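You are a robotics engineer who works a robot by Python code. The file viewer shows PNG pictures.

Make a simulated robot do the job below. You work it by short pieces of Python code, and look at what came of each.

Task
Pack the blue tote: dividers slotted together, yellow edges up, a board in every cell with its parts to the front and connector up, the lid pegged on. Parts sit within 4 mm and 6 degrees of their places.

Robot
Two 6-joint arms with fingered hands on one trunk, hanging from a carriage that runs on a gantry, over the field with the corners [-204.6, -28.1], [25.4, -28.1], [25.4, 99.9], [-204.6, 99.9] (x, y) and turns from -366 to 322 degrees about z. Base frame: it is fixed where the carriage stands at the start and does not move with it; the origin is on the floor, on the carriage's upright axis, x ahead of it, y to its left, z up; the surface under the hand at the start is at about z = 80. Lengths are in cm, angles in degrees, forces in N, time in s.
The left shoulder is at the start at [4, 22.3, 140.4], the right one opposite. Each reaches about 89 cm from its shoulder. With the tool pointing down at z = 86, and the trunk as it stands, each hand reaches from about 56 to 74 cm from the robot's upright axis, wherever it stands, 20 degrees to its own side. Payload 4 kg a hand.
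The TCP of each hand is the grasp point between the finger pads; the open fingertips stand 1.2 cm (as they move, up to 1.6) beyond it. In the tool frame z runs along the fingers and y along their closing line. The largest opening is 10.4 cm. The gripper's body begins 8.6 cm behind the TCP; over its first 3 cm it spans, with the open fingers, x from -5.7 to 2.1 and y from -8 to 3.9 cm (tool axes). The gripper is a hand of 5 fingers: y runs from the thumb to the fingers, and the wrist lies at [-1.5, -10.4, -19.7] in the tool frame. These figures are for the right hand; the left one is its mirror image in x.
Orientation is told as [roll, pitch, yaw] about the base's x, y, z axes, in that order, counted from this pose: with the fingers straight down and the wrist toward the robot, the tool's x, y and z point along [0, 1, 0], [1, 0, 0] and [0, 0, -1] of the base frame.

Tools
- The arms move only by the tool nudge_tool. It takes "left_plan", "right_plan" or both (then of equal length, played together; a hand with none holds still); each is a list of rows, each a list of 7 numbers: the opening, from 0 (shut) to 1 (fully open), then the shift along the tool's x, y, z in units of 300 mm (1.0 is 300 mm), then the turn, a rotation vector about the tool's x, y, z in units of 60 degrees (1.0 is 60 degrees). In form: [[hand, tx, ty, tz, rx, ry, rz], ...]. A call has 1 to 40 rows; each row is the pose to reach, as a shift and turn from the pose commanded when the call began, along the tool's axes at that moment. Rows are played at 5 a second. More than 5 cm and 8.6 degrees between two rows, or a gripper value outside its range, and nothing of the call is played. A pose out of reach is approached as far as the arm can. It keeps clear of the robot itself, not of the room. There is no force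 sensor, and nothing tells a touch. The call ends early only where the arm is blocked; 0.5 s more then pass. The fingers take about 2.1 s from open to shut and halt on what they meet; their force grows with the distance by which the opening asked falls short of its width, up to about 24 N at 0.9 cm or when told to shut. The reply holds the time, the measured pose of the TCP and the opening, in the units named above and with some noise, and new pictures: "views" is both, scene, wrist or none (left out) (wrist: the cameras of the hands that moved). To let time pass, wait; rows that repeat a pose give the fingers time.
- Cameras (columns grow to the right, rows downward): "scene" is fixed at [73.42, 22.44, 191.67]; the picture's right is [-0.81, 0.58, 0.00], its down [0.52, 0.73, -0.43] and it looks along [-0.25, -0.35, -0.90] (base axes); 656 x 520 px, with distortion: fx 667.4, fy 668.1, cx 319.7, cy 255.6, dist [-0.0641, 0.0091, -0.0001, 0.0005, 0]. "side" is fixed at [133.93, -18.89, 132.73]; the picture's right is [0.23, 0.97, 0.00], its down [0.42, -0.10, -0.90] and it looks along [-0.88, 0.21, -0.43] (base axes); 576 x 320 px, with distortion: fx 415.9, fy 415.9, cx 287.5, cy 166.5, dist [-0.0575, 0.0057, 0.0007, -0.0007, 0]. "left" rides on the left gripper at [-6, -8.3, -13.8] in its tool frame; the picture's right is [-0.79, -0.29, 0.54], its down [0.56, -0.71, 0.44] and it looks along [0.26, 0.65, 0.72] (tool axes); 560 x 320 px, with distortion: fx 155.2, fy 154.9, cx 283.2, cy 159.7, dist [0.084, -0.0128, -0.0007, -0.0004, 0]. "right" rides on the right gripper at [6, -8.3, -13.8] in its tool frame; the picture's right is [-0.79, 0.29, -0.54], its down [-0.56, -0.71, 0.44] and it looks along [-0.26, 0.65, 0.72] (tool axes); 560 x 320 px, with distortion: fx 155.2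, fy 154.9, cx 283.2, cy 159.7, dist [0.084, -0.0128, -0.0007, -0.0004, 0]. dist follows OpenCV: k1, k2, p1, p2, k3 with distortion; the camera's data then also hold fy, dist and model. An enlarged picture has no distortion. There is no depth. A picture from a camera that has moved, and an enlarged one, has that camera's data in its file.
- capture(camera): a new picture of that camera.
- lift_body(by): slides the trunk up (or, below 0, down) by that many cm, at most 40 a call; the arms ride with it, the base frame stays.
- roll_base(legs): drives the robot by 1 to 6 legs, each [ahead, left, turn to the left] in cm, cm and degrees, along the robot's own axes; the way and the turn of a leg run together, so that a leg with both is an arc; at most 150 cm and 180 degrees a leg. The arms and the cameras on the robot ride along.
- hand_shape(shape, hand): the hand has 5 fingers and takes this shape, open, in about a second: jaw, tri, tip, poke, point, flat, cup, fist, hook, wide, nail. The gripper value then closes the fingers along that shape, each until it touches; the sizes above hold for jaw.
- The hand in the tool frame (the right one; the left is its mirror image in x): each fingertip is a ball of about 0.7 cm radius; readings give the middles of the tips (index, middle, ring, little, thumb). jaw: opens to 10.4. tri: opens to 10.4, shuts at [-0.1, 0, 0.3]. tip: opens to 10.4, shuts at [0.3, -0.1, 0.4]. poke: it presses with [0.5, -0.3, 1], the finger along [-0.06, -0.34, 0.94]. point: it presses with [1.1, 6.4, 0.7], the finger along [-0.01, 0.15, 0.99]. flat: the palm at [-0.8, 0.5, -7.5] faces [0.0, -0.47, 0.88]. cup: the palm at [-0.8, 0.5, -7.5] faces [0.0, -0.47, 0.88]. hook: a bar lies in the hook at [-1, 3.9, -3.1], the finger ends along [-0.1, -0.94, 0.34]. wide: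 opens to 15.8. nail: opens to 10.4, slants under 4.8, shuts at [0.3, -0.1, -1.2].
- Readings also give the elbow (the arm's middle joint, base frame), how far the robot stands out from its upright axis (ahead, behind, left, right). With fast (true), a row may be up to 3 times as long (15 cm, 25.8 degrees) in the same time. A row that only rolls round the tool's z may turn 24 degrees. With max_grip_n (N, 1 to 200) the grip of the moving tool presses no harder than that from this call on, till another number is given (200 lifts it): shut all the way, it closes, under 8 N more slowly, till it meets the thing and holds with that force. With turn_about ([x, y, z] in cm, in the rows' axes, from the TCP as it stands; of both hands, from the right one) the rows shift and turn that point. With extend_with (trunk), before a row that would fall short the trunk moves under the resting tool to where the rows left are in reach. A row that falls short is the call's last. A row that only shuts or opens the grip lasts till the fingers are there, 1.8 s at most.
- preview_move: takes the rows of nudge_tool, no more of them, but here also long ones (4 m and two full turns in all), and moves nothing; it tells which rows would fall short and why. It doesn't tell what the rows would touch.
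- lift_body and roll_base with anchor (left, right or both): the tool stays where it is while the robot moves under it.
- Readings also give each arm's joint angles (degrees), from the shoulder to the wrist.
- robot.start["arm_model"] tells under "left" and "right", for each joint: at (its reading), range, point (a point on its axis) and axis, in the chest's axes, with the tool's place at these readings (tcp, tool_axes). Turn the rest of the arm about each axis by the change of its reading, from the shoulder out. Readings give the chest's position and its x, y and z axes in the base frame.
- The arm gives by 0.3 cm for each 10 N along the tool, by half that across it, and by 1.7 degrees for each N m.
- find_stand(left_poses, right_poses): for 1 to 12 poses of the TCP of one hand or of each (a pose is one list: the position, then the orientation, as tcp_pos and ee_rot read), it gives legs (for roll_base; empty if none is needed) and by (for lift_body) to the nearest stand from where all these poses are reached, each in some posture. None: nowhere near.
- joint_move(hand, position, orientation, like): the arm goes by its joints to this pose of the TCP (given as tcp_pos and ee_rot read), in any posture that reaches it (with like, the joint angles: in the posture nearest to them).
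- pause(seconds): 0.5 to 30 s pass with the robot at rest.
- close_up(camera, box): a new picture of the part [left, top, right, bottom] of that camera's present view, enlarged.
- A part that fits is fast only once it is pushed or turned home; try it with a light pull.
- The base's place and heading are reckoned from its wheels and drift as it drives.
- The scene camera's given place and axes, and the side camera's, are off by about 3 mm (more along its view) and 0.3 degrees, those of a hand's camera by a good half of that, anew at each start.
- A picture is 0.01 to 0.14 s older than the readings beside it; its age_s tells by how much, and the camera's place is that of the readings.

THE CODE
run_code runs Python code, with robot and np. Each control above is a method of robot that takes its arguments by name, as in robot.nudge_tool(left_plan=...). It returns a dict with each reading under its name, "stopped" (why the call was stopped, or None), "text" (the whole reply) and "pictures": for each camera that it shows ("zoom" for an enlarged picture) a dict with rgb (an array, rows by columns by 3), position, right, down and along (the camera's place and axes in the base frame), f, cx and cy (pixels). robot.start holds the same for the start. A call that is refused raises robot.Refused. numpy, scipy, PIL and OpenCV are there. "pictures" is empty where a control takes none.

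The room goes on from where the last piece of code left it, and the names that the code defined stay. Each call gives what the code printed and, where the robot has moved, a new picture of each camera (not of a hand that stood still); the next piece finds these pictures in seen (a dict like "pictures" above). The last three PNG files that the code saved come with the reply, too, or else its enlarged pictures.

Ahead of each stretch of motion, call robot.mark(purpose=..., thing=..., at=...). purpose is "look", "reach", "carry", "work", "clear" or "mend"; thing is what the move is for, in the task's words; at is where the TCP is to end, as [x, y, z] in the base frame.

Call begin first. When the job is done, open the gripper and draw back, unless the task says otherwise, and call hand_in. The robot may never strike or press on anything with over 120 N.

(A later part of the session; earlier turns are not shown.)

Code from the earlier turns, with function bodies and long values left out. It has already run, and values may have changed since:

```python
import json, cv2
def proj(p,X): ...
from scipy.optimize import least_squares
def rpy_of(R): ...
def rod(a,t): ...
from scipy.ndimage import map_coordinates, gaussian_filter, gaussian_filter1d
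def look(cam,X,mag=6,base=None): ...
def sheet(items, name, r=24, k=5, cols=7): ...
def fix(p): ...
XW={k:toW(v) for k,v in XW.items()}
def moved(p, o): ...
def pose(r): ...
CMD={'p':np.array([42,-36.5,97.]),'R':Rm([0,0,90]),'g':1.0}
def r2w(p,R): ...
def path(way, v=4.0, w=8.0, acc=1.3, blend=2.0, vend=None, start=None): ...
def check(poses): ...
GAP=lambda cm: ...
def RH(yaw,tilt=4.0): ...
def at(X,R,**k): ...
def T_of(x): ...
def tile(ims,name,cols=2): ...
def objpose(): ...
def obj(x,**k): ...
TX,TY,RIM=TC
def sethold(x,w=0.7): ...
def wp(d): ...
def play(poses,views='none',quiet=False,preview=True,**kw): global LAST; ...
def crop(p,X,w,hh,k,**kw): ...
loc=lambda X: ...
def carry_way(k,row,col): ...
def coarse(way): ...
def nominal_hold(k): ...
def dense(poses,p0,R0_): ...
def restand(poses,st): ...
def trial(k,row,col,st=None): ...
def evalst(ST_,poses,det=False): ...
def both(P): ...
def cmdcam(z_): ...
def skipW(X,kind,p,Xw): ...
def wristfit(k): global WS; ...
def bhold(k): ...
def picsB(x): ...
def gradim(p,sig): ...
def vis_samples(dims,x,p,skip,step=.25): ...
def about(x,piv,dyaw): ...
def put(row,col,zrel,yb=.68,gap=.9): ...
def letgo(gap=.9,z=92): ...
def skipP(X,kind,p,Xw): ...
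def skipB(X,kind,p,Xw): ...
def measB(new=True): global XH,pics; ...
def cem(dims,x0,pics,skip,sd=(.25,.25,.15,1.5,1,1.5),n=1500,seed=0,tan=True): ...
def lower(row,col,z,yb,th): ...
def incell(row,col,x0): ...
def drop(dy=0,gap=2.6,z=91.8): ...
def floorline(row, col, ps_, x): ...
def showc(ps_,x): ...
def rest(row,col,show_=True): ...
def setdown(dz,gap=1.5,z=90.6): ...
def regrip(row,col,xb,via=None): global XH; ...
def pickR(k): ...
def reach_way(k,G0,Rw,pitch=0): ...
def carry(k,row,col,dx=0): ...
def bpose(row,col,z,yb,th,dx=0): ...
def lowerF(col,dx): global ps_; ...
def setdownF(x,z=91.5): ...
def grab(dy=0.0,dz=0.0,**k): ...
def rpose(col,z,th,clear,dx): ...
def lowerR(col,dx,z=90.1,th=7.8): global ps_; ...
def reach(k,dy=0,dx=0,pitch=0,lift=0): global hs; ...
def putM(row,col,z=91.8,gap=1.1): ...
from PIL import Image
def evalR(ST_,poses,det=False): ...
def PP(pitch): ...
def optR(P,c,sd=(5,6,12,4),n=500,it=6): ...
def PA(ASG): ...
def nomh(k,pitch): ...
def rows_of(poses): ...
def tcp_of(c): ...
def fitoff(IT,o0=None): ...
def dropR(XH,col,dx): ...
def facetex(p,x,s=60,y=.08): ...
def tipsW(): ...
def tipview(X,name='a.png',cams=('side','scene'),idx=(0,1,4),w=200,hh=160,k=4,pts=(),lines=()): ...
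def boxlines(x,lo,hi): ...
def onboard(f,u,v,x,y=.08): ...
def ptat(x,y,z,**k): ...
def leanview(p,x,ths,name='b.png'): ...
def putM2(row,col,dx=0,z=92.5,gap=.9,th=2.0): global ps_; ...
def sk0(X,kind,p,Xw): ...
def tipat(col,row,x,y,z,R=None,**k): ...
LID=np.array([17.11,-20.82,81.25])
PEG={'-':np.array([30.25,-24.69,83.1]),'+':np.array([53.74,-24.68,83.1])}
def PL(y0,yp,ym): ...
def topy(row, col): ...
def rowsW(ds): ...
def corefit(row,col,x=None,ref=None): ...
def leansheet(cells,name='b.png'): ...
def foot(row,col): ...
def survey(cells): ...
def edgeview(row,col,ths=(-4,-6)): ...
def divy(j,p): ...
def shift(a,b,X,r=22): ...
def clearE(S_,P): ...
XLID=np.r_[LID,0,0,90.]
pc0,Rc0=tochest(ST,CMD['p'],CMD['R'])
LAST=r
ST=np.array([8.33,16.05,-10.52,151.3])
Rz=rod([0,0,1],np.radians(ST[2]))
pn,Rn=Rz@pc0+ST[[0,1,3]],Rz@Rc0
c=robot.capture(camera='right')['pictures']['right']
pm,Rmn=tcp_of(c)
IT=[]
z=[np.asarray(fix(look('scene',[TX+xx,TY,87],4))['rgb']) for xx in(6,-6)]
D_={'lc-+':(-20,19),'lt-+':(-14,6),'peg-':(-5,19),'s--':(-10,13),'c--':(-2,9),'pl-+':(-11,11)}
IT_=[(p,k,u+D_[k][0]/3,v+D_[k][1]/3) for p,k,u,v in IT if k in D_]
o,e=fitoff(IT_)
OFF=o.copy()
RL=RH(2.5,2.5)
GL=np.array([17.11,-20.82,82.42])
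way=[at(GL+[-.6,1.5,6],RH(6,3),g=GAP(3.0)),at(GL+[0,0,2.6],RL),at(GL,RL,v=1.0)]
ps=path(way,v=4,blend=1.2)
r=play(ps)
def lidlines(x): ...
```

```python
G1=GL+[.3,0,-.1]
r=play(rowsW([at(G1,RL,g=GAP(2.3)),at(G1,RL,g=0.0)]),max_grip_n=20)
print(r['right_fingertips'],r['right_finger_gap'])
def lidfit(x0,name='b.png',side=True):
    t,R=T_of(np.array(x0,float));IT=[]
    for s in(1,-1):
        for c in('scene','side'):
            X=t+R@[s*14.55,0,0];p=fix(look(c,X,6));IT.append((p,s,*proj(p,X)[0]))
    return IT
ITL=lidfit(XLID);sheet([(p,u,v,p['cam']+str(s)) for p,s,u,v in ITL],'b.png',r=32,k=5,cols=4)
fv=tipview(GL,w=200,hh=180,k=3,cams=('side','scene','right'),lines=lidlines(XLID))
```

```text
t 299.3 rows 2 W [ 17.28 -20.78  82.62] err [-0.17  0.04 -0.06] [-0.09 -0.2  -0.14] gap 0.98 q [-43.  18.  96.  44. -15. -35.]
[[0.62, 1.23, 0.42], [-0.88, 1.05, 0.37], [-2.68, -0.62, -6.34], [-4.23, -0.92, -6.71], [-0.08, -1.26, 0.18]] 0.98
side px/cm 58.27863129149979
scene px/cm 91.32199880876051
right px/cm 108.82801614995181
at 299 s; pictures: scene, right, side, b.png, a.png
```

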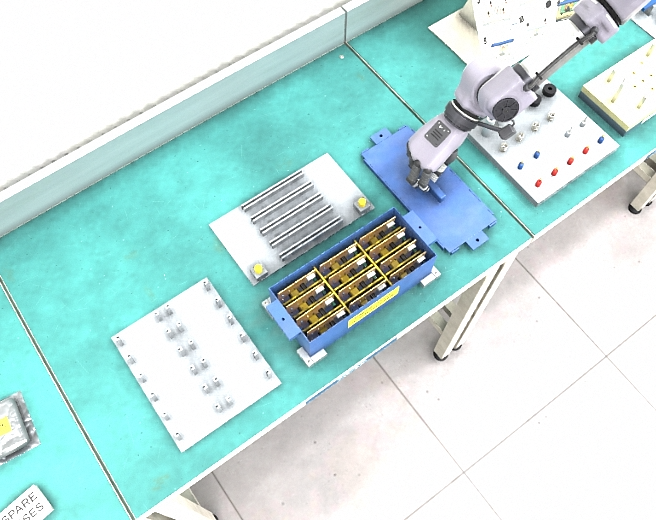

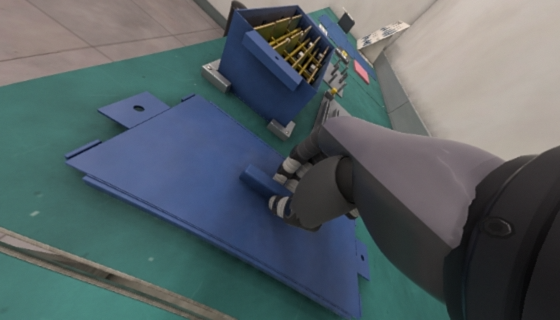

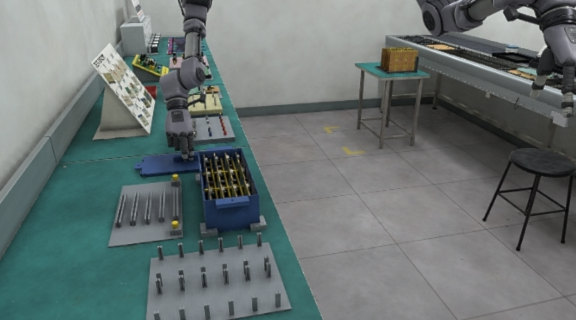

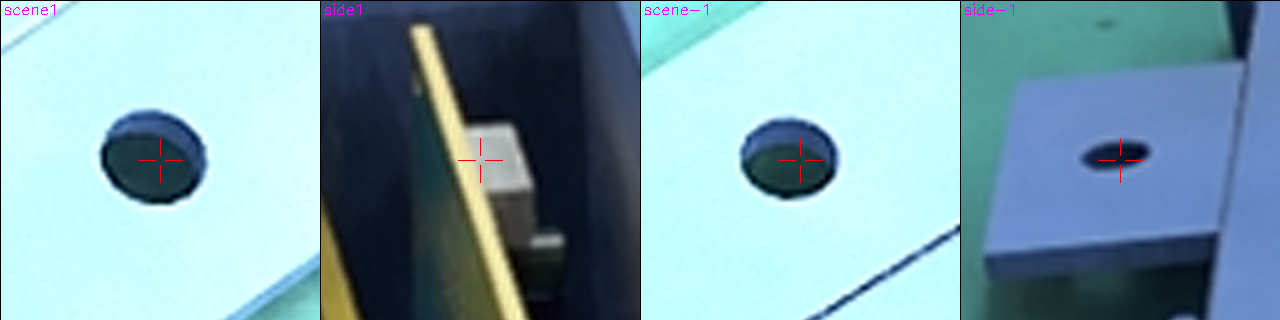

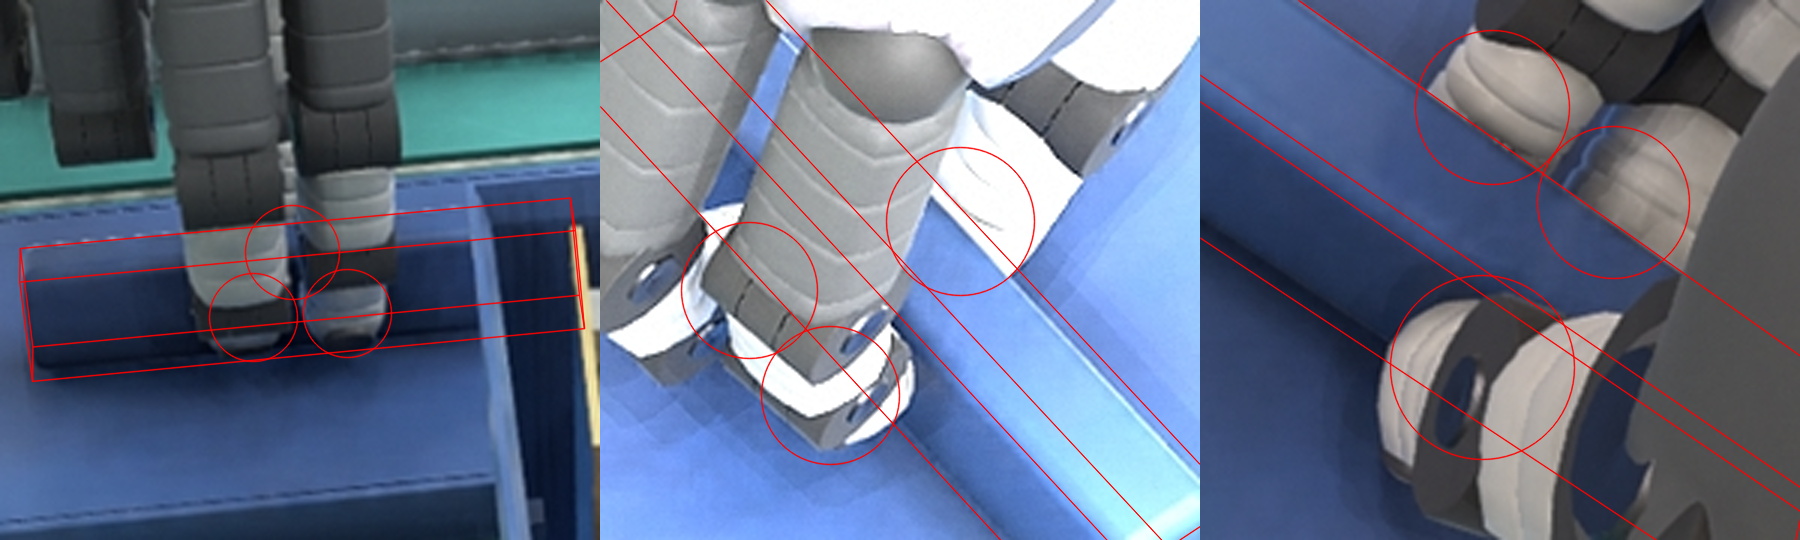

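```python
XLID=np.r_[17.12,-20.85,81.25,0,0,-90.];sethold(XLID,w=.7)
robot.mark(purpose='carry',thing='lid',at=[TX,TY,90.3])
way=[obj([17.12,-20.85,83.0,0,0,-90],v=1.2),obj([17.3,-20.85,90.5,0,0,-90]),obj([20,-20.2,92.3,0,0,-84]),obj([39,-13.2,92.3,0,0,-8]),obj([TX,TY,91.0,0,0,0],v=1.5)]
ps=path(way,v=4,w=7.5,blend=1.5);print(len(ps),check(ps));r=play(ps);print(r['right_fingertips'],objpose())
ITL=lidfit(objpose());sheet([(p,u,v,p['cam']+str(s)) for p,s,u,v in ITL],'b.png',r=48,k=4,cols=4)
```

```text
19 (12.3, 3, [-54.0, 23.0, 112.0, 23.0, -18.0, -9.0])
t 303.5 rows 19 W [ 41.81 -12.02  92.23] err [-0.11 -0.04 -0.16] [ 0.1   0.   -0.03] gap 0.91 q [   7.    7.   84.   46.  -99. -100.]
[[0.62, 1.23, 0.42], [-0.88, 1.05, 0.37], [-2.71, -0.33, -6.59], [-4.29, -0.67, -7.09], [-0.08, -1.26, 0.18]] [ 41.98 -12.19  91.     0.     0.     0.  ]
at 303 s; pictures: scene, right, side, b.png
```

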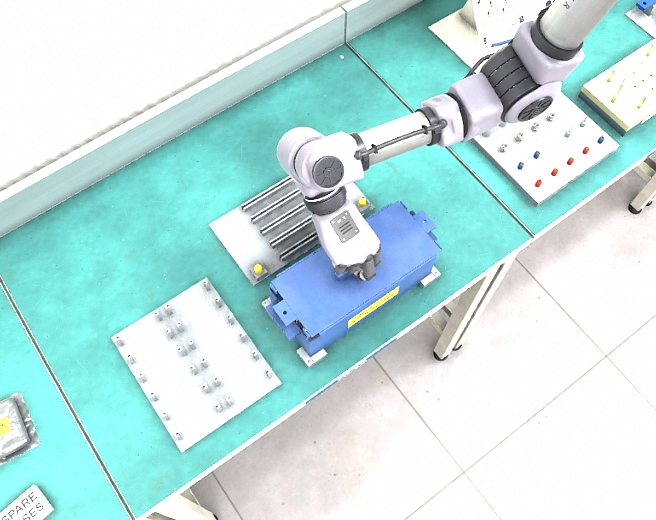

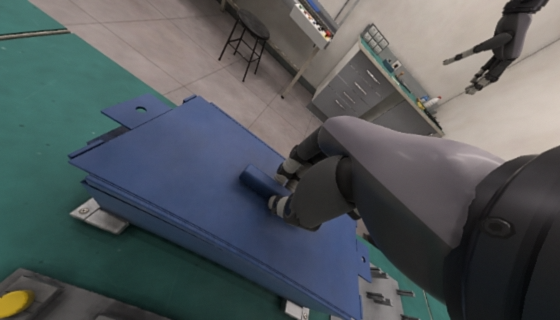

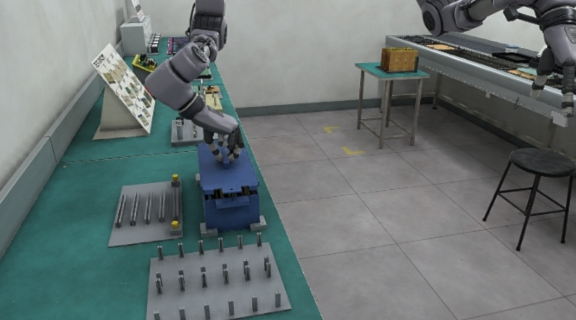

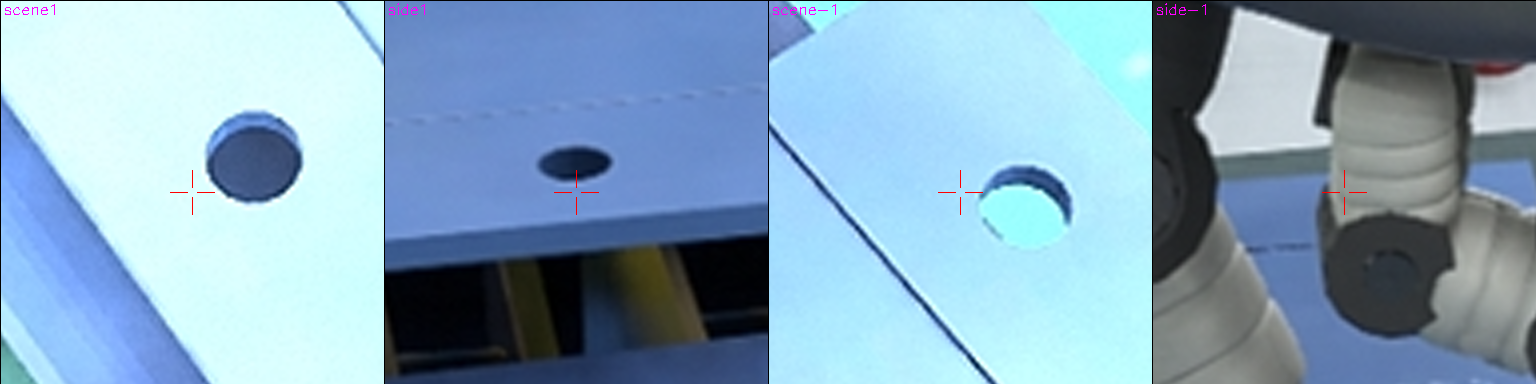

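```python
def lidmodel(x):
    L=boxlines(x,[-13.45,-5.93,-.3],[13.45,5.93,0])
    for s in(1,-1):
        L+=boxlines(x,[s*13.45,-2.05,-.3],[s*15.63,2.05,0])
        L+=boxlines(x,[-12.05,s*6.0,-1.2],[12.05,s*6.28,0])
        for s2 in(1,-1): L+=boxlines(x,[s*13.52,s2*3.95,-1.2],[s*13.8,s2*5.93,0])
    return L
def hole_c(p,uv,r=13):
    # centre of the hole's top outline: ellipse fit on the edge to the even lid colour
    im=np.asarray(p['rgb'],np.float32);pts=[]
    for a in np.arange(0,360,10):
        d=np.array([np.cos(np.radians(a)),np.sin(np.radians(a))]);rr=np.arange(r+6,1,-.1);q=(np.array(uv)+rr[:,None]*d).astype(np.float32)
        v=cv2.remap(im,q[None,:,0],q[None,:,1],cv2.INTER_CUBIC)[0];dv=np.linalg.norm(v-v[:12].mean(0),axis=1);g=np.gradient(gaussian_filter1d(dv,3))
        ii=np.where((g>.3*g.max())&(g>=np.roll(g,1))&(g>=np.roll(g,-1)))[0]
        if len(ii): pts.append(q[ii[0]])
    pts=np.array(pts,np.float32)
    for it in range(3):
        (cx,cy),(w,hh),an=cv2.fitEllipse(pts);Rr=np.array([[np.cos(np.radians(an)),np.sin(np.radians(an))],[-np.sin(np.radians(an)),np.cos(np.radians(an))]]);e=np.abs(np.linalg.norm((pts-[cx,cy])@Rr.T/[w/2,hh/2],axis=1)-1)
        pts=pts[e<=max(np.percentile(e,80),.02)]
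    return np.array([cx,cy]),(round(w,1),round(hh,1))
man=[]
for (p,s,u,v),d in zip(ITL[:3],[(254-192,157-192),(575-576,163-192),(1026-960,207-192)]):
    uv,sz=hole_c(p,(u+d[0]/4,v+d[1]/4));print(uv-[u+d[0]/4,v+d[1]/4],sz);man.append((p,[s*14.55,0,0],uv))
x0=objpose();f=lambda y:np.concatenate([proj(p,T_of(y)[1]@np.array(X,float)+y[:3])[0]-uv for p,X,uv in man]+[(y[3:5]-x0[3:5])*.3])
xl=least_squares(f,x0).x;print(xl-x0,f(xl))
pS=fix(look('side',[TX+14,TY,90.3],6));c1=crop(pS,[TX+14,TY,90.3],400,200,4,lines=lidmodel(xl));c1r=crop(pS,[TX+14,TY,90.3],400,200,4);tile([c1[0],c1r[0]],'a.png',1)
```

```text
[-0.05  0.11] (22.8, 24.1)
[1.17 5.61] (19.1, 23.4)
[-0.04  2.16] (22.8, 25.5)
[-0.5   0.14 -0.34 -0.   -0.66 -0.46] [ 0.43  1.37 -1.77 -0.65  0.01 -0.01 -0.   -0.2 ]
at 303 s; pictures: a.png
```

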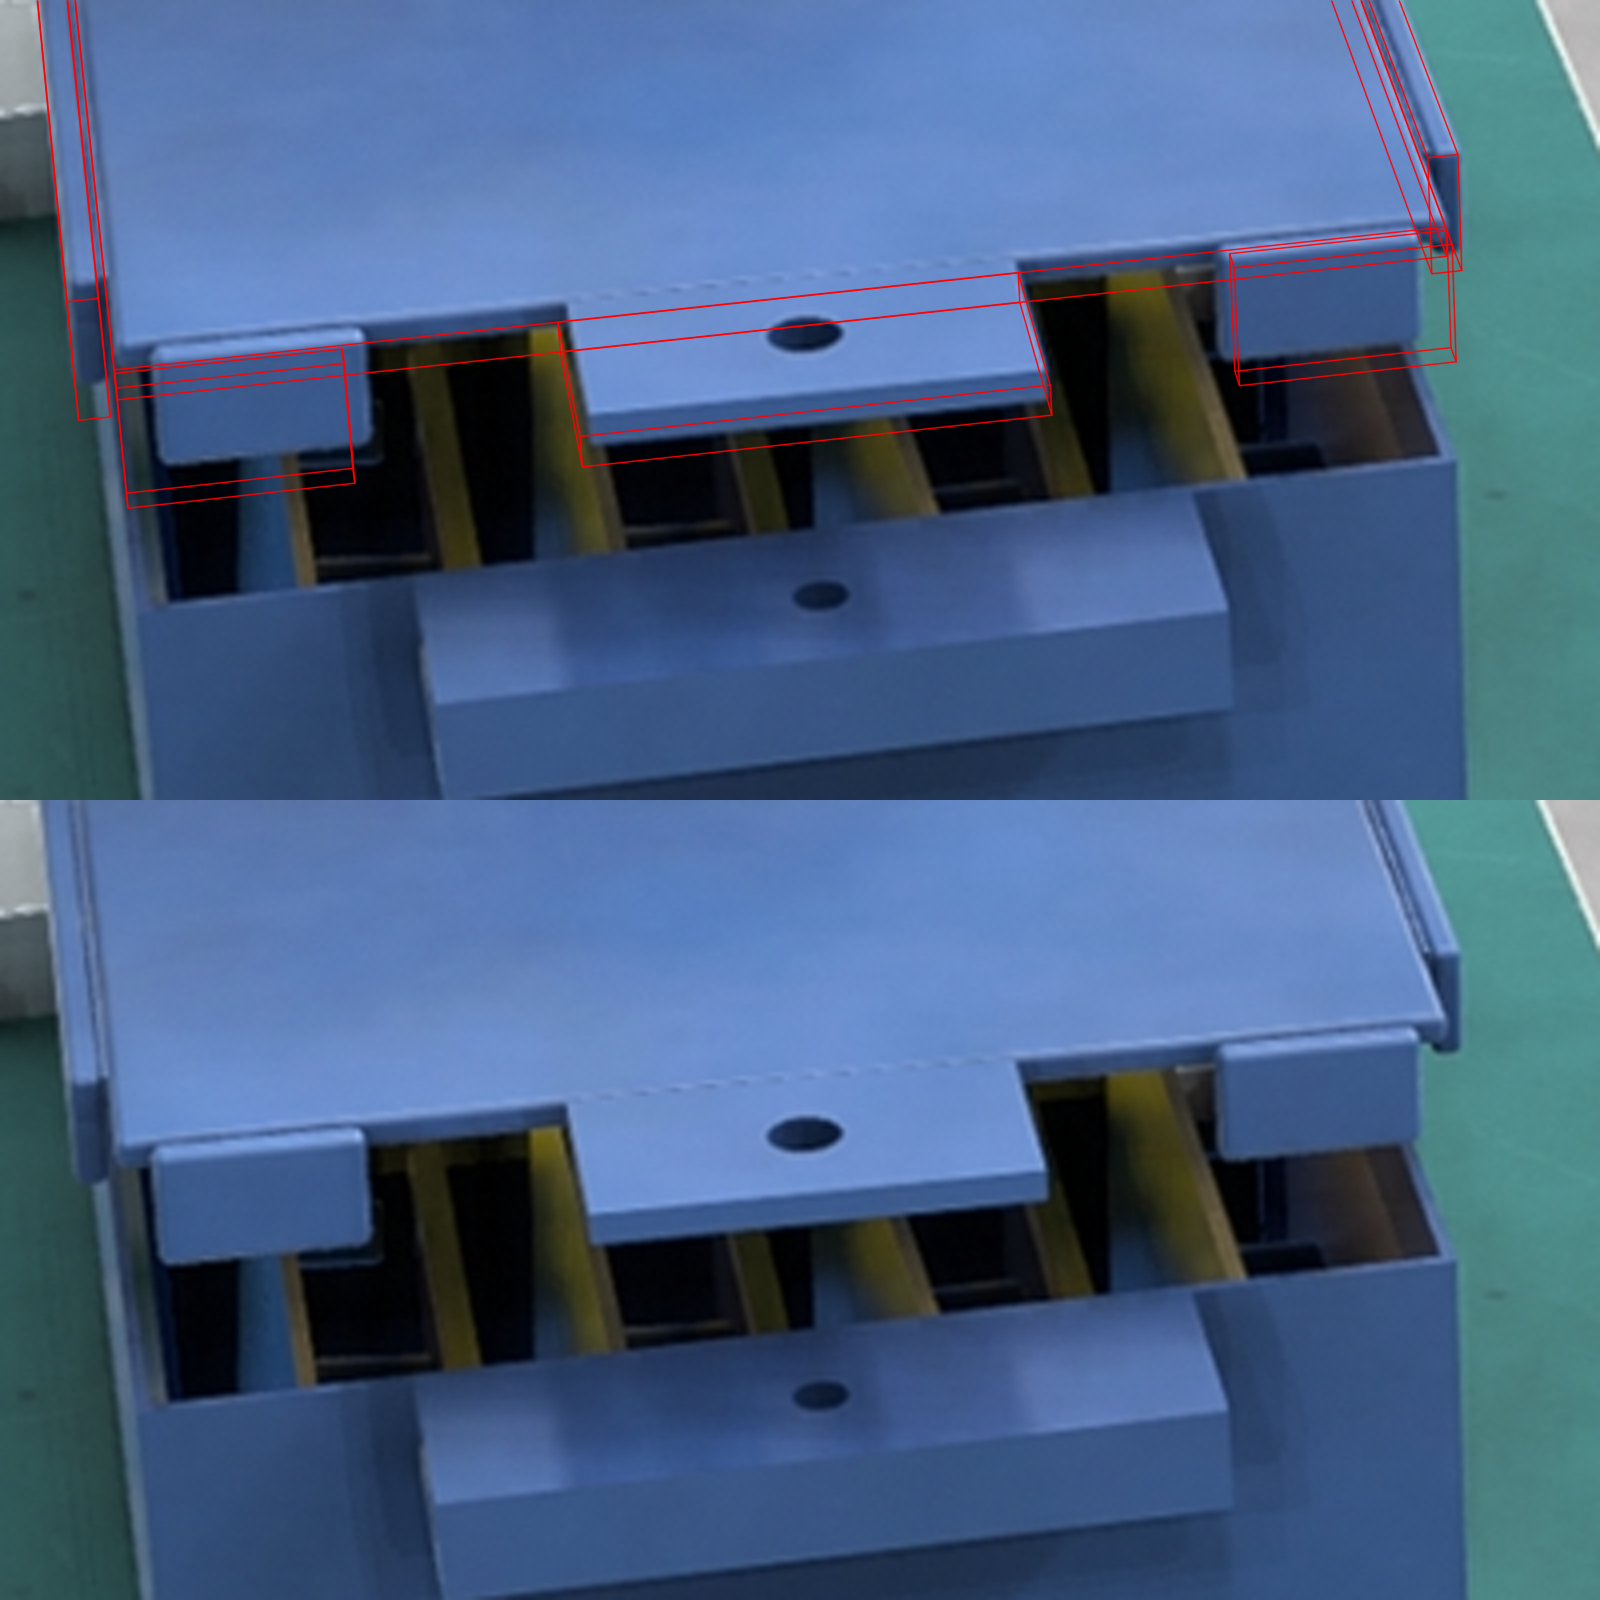

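```python
def lidmodel(x):
    L=boxlines(x,[-13.45,-5.93,-.3],[13.45,5.93,0])
    for s in(1,-1):
        L+=boxlines(x,[s*13.45,-2.03,-.3],[s*15.63,2.03,0])
        L+=boxlines(x,[-12.05,s*6.0,-1.15],[12.05,s*6.26,0])
        for s2 in(1,-1): L+=boxlines(x,[s*13.52,s2*3.78,-1.15],[s*13.78,s2*5.65,0])
    return L
fS=c1[1];uvS=lambda u,v:np.array(fS(u,v)[1:])
man=[(ITL[0][0],[14.55,0,0],np.array(ITL[0][2:])+np.array([254.5-191.5,157.5-191.5])/4),(ITL[2][0],[-14.55,0,0],np.array(ITL[2][2:])+np.array([1026-959.5,207-191.5])/4),
     (pS,[14.55,0,0],uvS(805,335)),(pS,[15.63,-2.03,0],uvS(588,415)),(pS,[15.63,2.03,0],uvS(1046,371)),(pS,[12.05,-6.26,0],uvS(72,282)),(pS,[12.05,6.26,0],uvS(1459,152))]
f=lambda y:np.concatenate([proj(p,T_of(y)[1]@np.array(X,float)+y[:3])[0]-uv for p,X,uv in man]+[(y[4:5]-x0[4:5])*.3])
xl=least_squares(f,x0).x;print(xl-x0,f(xl))
pF=fix(look('side',[TX-13,TY,90.3],6));c2=crop(pF,[TX-13,TY,90.3],330,110,5,lines=lidmodel(xl));c2r=crop(pF,[TX-13,TY,90.3],330,110,5);tile([c2[0],c2r[0]],'a.png',1)
pA=fix(look('scene',[TX+13,TY,90],6));pB=fix(look('scene',[TX-13,TY,90],6))
tile([crop(pA,[TX+13,TY,90],480,500,2,lines=lidmodel(xl))[0],crop(pB,[TX-13,TY,90],480,500,2,lines=lidmodel(xl))[0]],'b.png',2)
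```

```text
[-0.49  0.15 -0.22 -0.82 -0.77 -0.38] [ 0.37  0.24 -0.19  0.23 -0.01  0.78 -0.86  0.6   1.16  0.22 -0.6  -0.97 -0.26 -0.94 -0.23]
at 303 s; pictures: a.png, b.png
```

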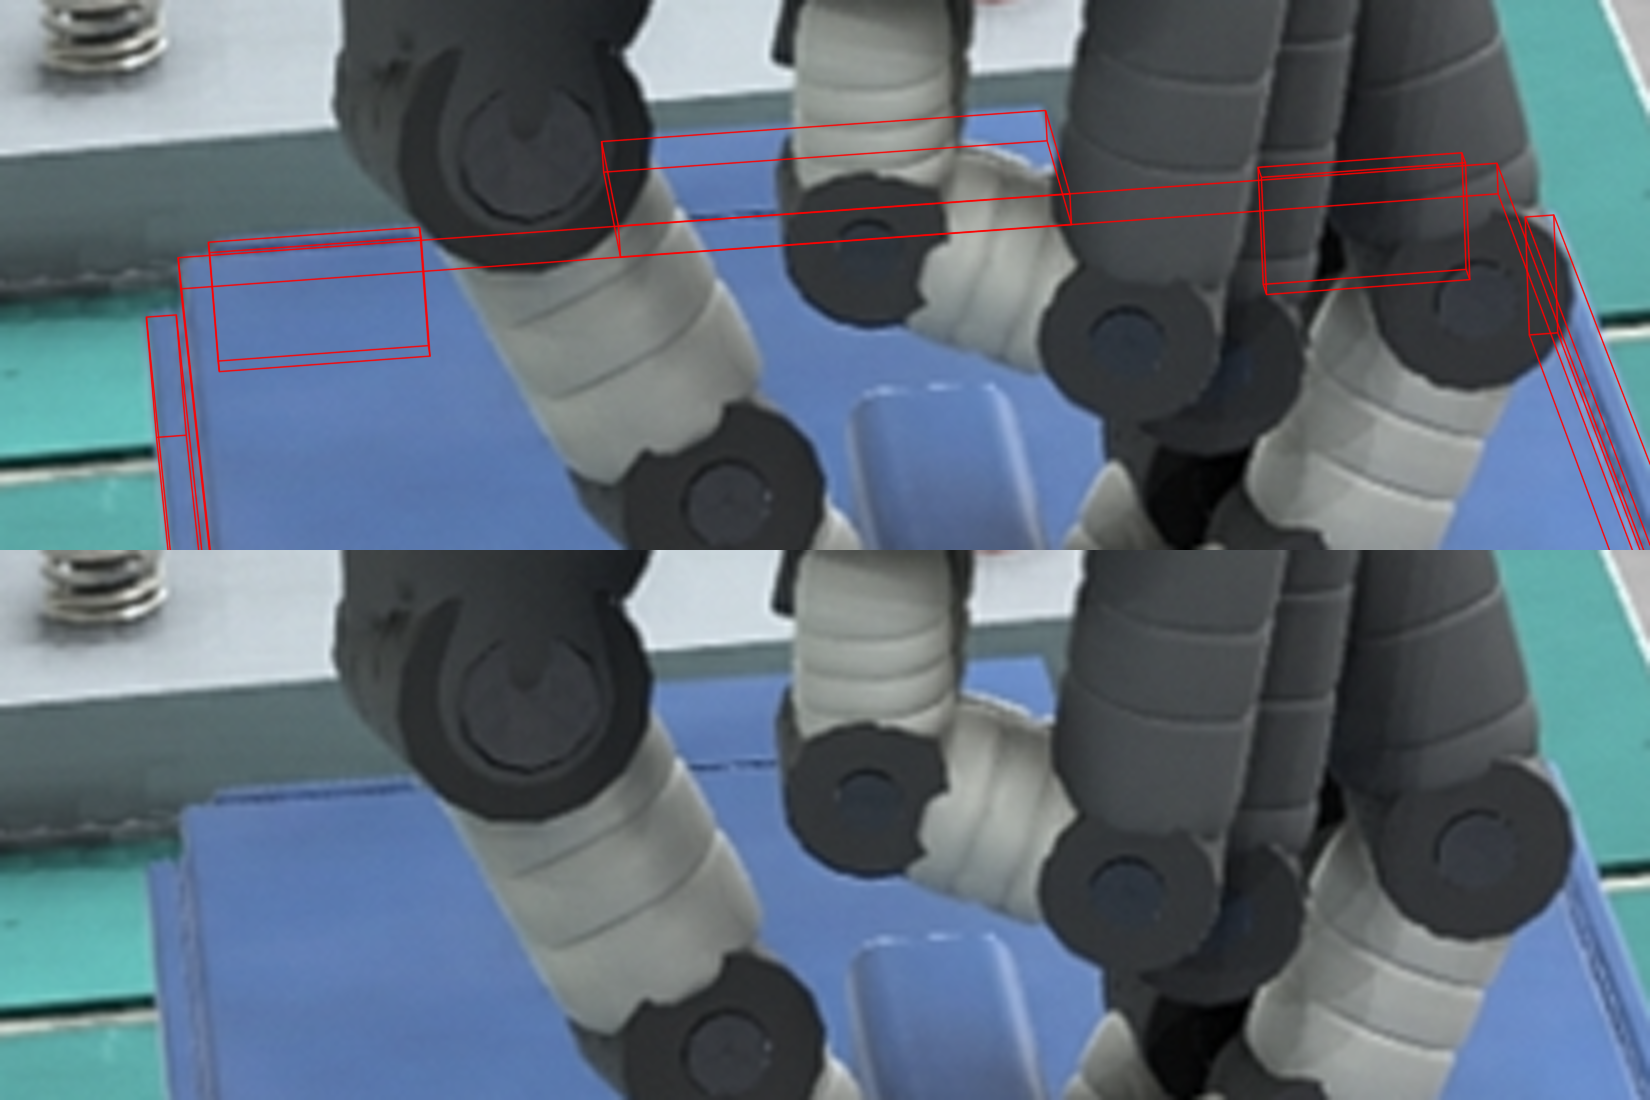

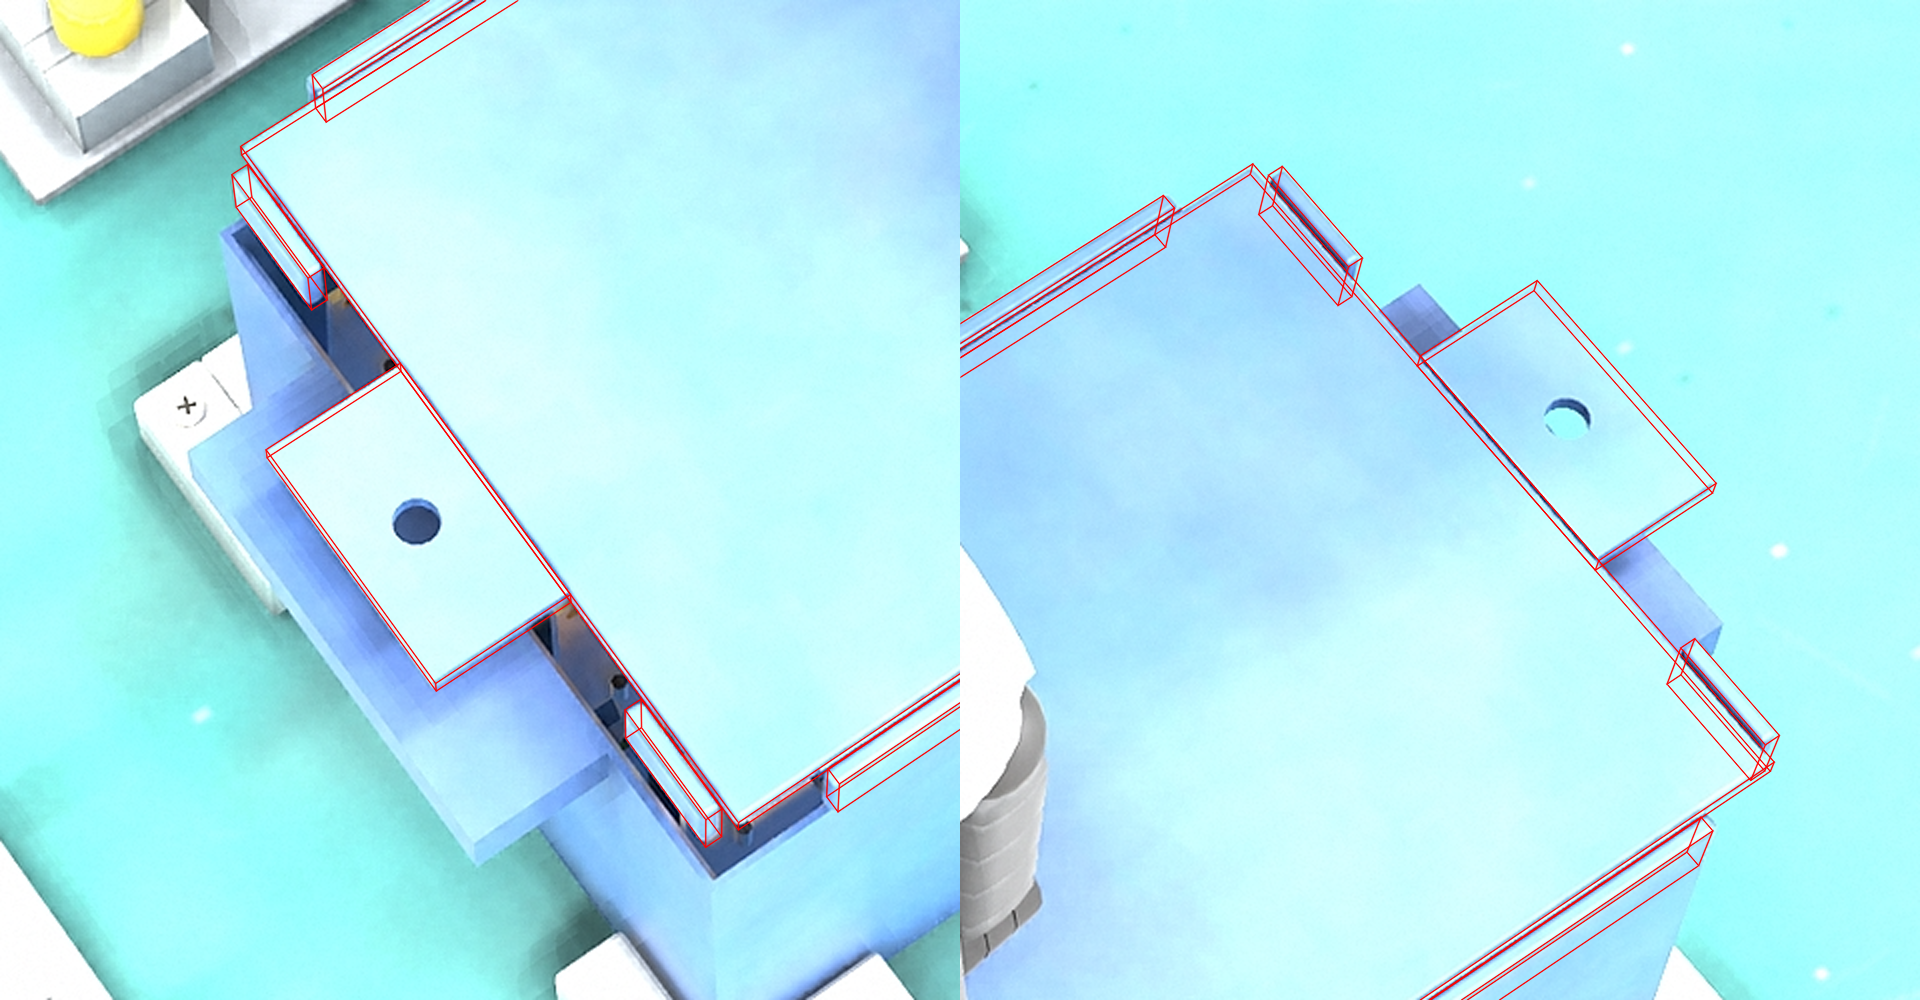

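```python
xl[4]=-.7;xl[2]+=.02;sethold(xl,w=0)
ps=path([obj([TX,TY,90.45,0,0,0]),obj([TX,TY,90.05,0,0,0],v=.35)],v=.5,w=1,blend=.15);print(len(ps));r=play(ps)
def lidshots(x):
    t,R=T_of(x);Xs=lambda X:t+R@np.array(X,float);pn_=fix(look('side',Xs([14,0,-.7]),6));pf=fix(look('side',Xs([-13,0,-.7]),6));pa=fix(look('scene',Xs([13,0,-1]),6));pb=fix(look('scene',Xs([-13,0,-1]),6))
    pts=[(pa,[14.55,0,0]),(pb,[-14.55,0,0]),(pn_,[14.55,0,0]),(pn_,[15.63,-2.03,0]),(pn_,[15.63,2.03,0]),(pn_,[12.15,-6.26,0]),(pn_,[12.15,6.26,0]),(pf,[-13.45,-5.93,0]),(pf,[-12.15,-6.26,0]),(pf,[-15.63,2.03,0])]
    IT=[(p,X,*proj(p,Xs(X))[0]) for p,X in pts];sheet([(p,u,v,p['cam'][:2]+str(X[:2])) for p,X,u,v in IT],'b.png',r=20,k=8,cols=5)
    Image.fromarray(crop(pn_,Xs([14,0,-.9]),400,130,4)[0]).save('a.png');return IT
ITL=lidshots(objpose())
```

```text
3
t 304.4 rows 3 W [ 42.4  -12.09  91.37] err [-0.03  0.05 -0.26] [-0.45 -0.08 -0.08] gap 0.91 q [   9.    7.   80.   45.  -99. -102.]
at 304 s; pictures: scene, right, side, b.png, a.png
```

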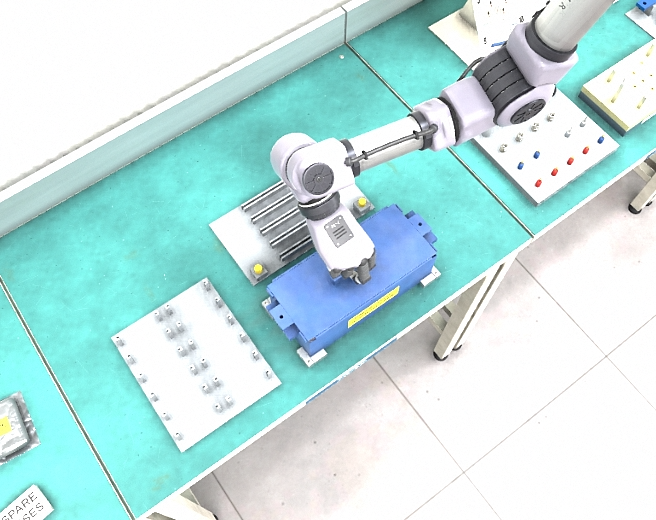

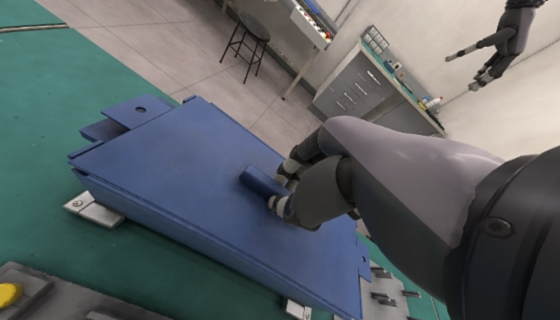

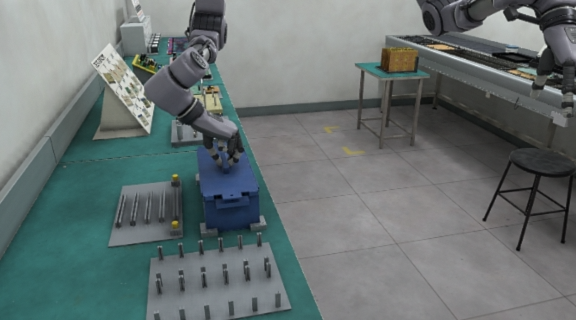

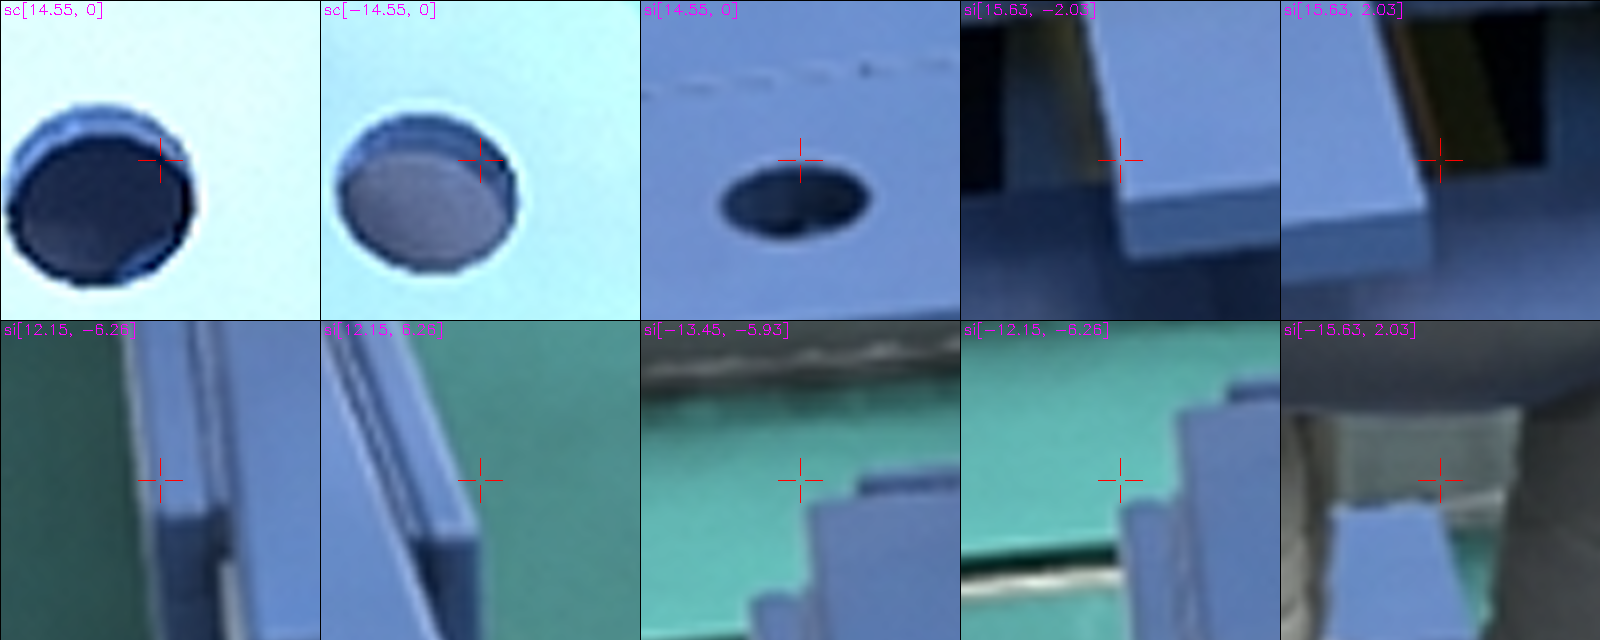

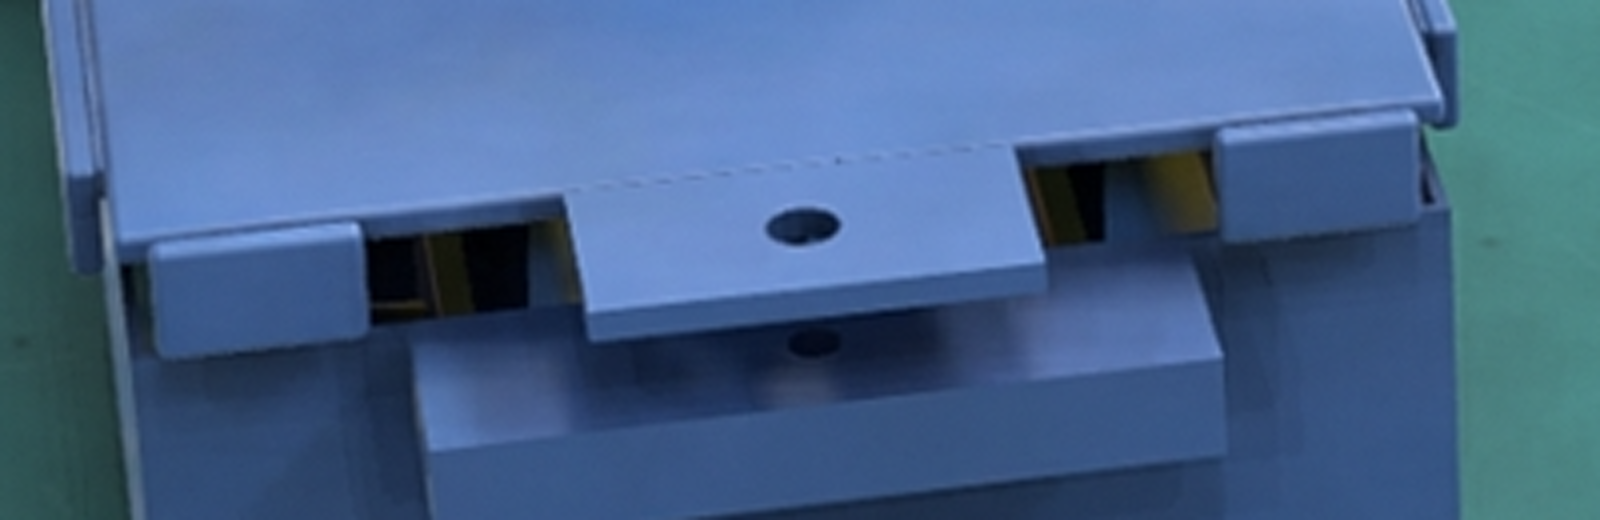

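```python
def lidsolve(IT,pk):
    man=[(p,X,np.array([u,v])+(np.array(q)-159.5)/8) for (p,X,u,v),q in zip(IT,pk) if q]
    f=lambda y:np.concatenate([proj(p,T_of(y)[1]@np.array(X,float)+y[:3])[0]-uv for p,X,uv in man]);x=least_squares(f,objpose()).x
    print('pose-target',x-[TX,TY,88.93,0,0,0],'pose-cmd',x-objpose(),'res',f(x));return x
xl=lidsolve(ITL,[(101,197),(107,194),(156,203),(161,203),(145,208),(157,198),(158,214),(166,181),(157,185),(155,182)])
```

```text
pose-target [ 0.21 -0.03  1.03 -0.27  0.08 -0.05] pose-cmd [ 0.21 -0.03 -0.09 -0.27  0.08 -0.05] res [ 0.01 -0.24  0.11  0.11 -0.02  0.36 -0.8   0.26  1.45  0.09 -0.48  0.02  0.12 -0.62 -1.01 -0.01  0.08 -0.46  0.73  0.48]
at 304 s; pictures: none, as the robot has not moved
```

```python
sethold(xl,w=0)
r=play(rowsW([obj([TX+.08,TY,89.92,0,0,0]),obj([TX,TY,89.88,0,0,0])]))
ITL=lidshots(objpose())
```

```text
t 305.1 rows 2 W [ 42.17 -12.25  91.3 ] err [-0.04 -0.13 -0.25] [ 0.08  0.13 -0.23] gap 0.91 q [   9.    7.   80.   46.  -99. -102.]
at 305 s; pictures: scene, side, b.png, a.png
```

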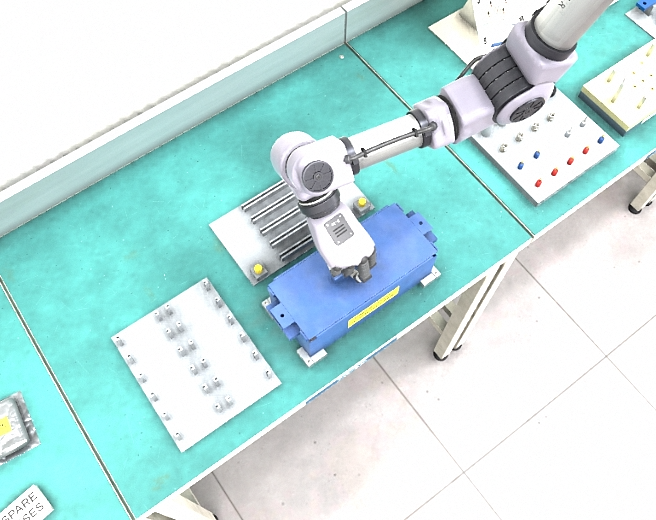

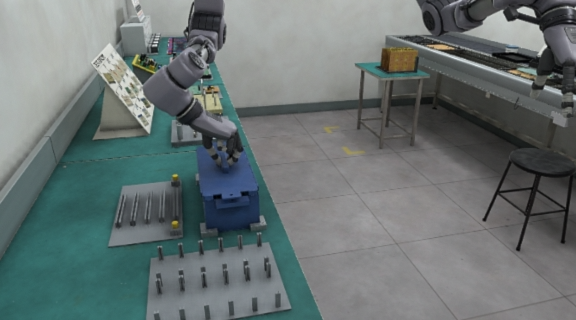

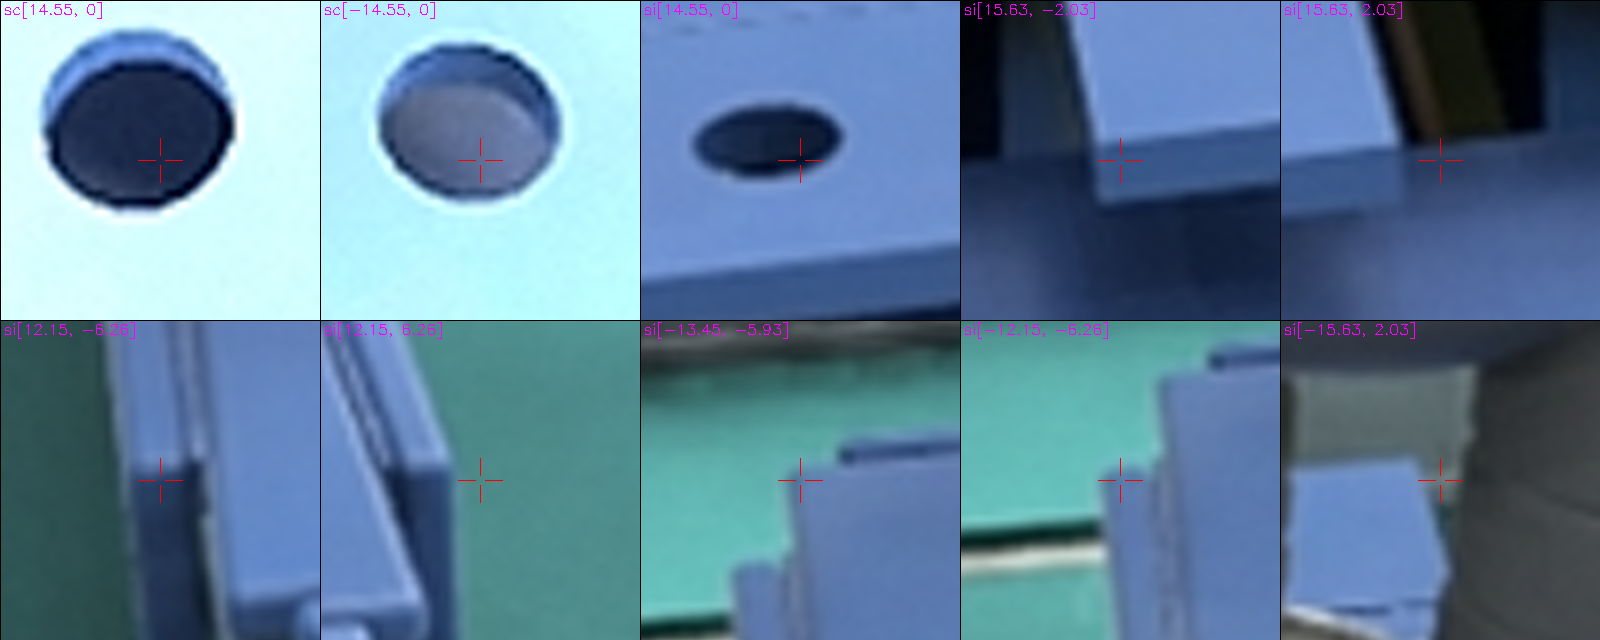

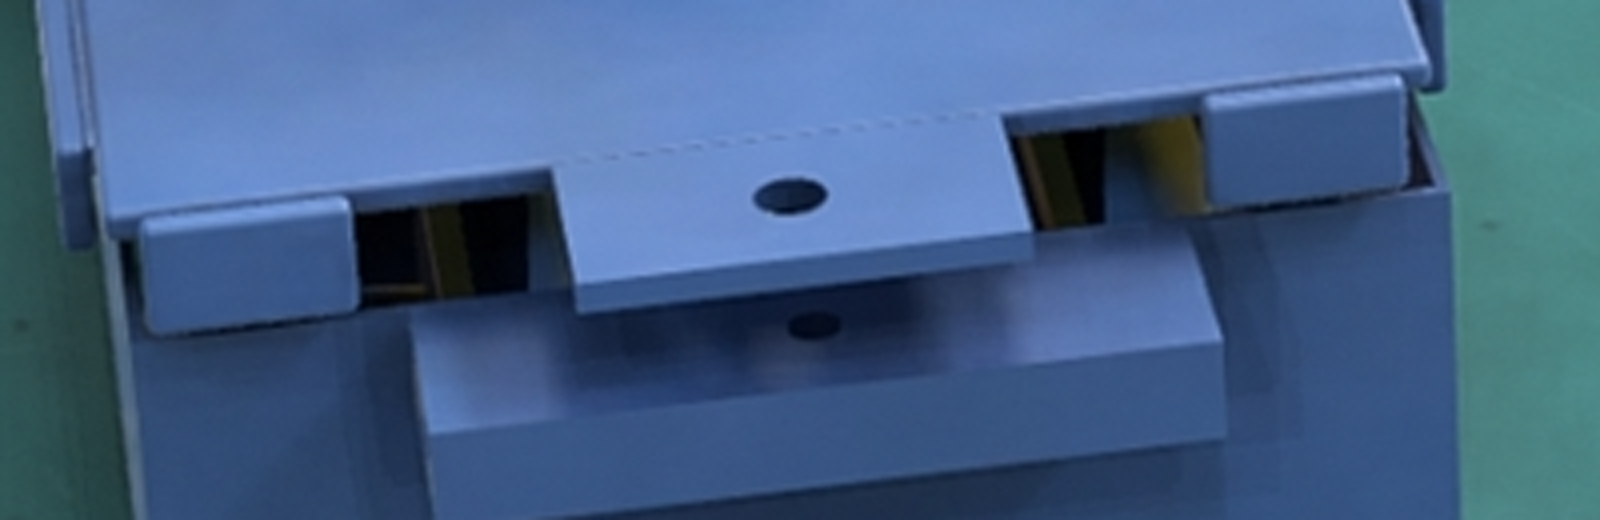

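```python
xl=lidsolve(ITL,[(139,120),(149,123),(128,141),(136,146),(119,144),(133,150),(130,140),(148,151),(140,153),(134,138)])
sethold(xl,w=0)
r=play(rowsW([obj([TX,TY,89.9,0,0,0]),obj([TX,TY,89.75,0,0,0]),obj([TX,TY,89.5,0,0,0])]))
ITL=lidshots(objpose())
```

```text
pose-target [-0.02 -0.11  1.04  0.4   0.03 -0.06] pose-cmd [-0.02 -0.11  0.09  0.4   0.03 -0.06] res [ 0.17 -0.08 -0.    0.18  0.11  0.42 -1.    0.12  1.2  -0.26 -0.43  0.24  0.15 -0.41 -1.   -0.17 -0.05 -0.37  0.85  0.41]
t 306.3 rows 3 W [ 42.12 -12.2   90.96] err [-0.11 -0.21 -0.12] [-0.23  0.13 -0.19] gap 0.91 q [   9.    7.   79.   45.  -98. -102.]
at 306 s; pictures: scene, right, side, b.png, a.png
```

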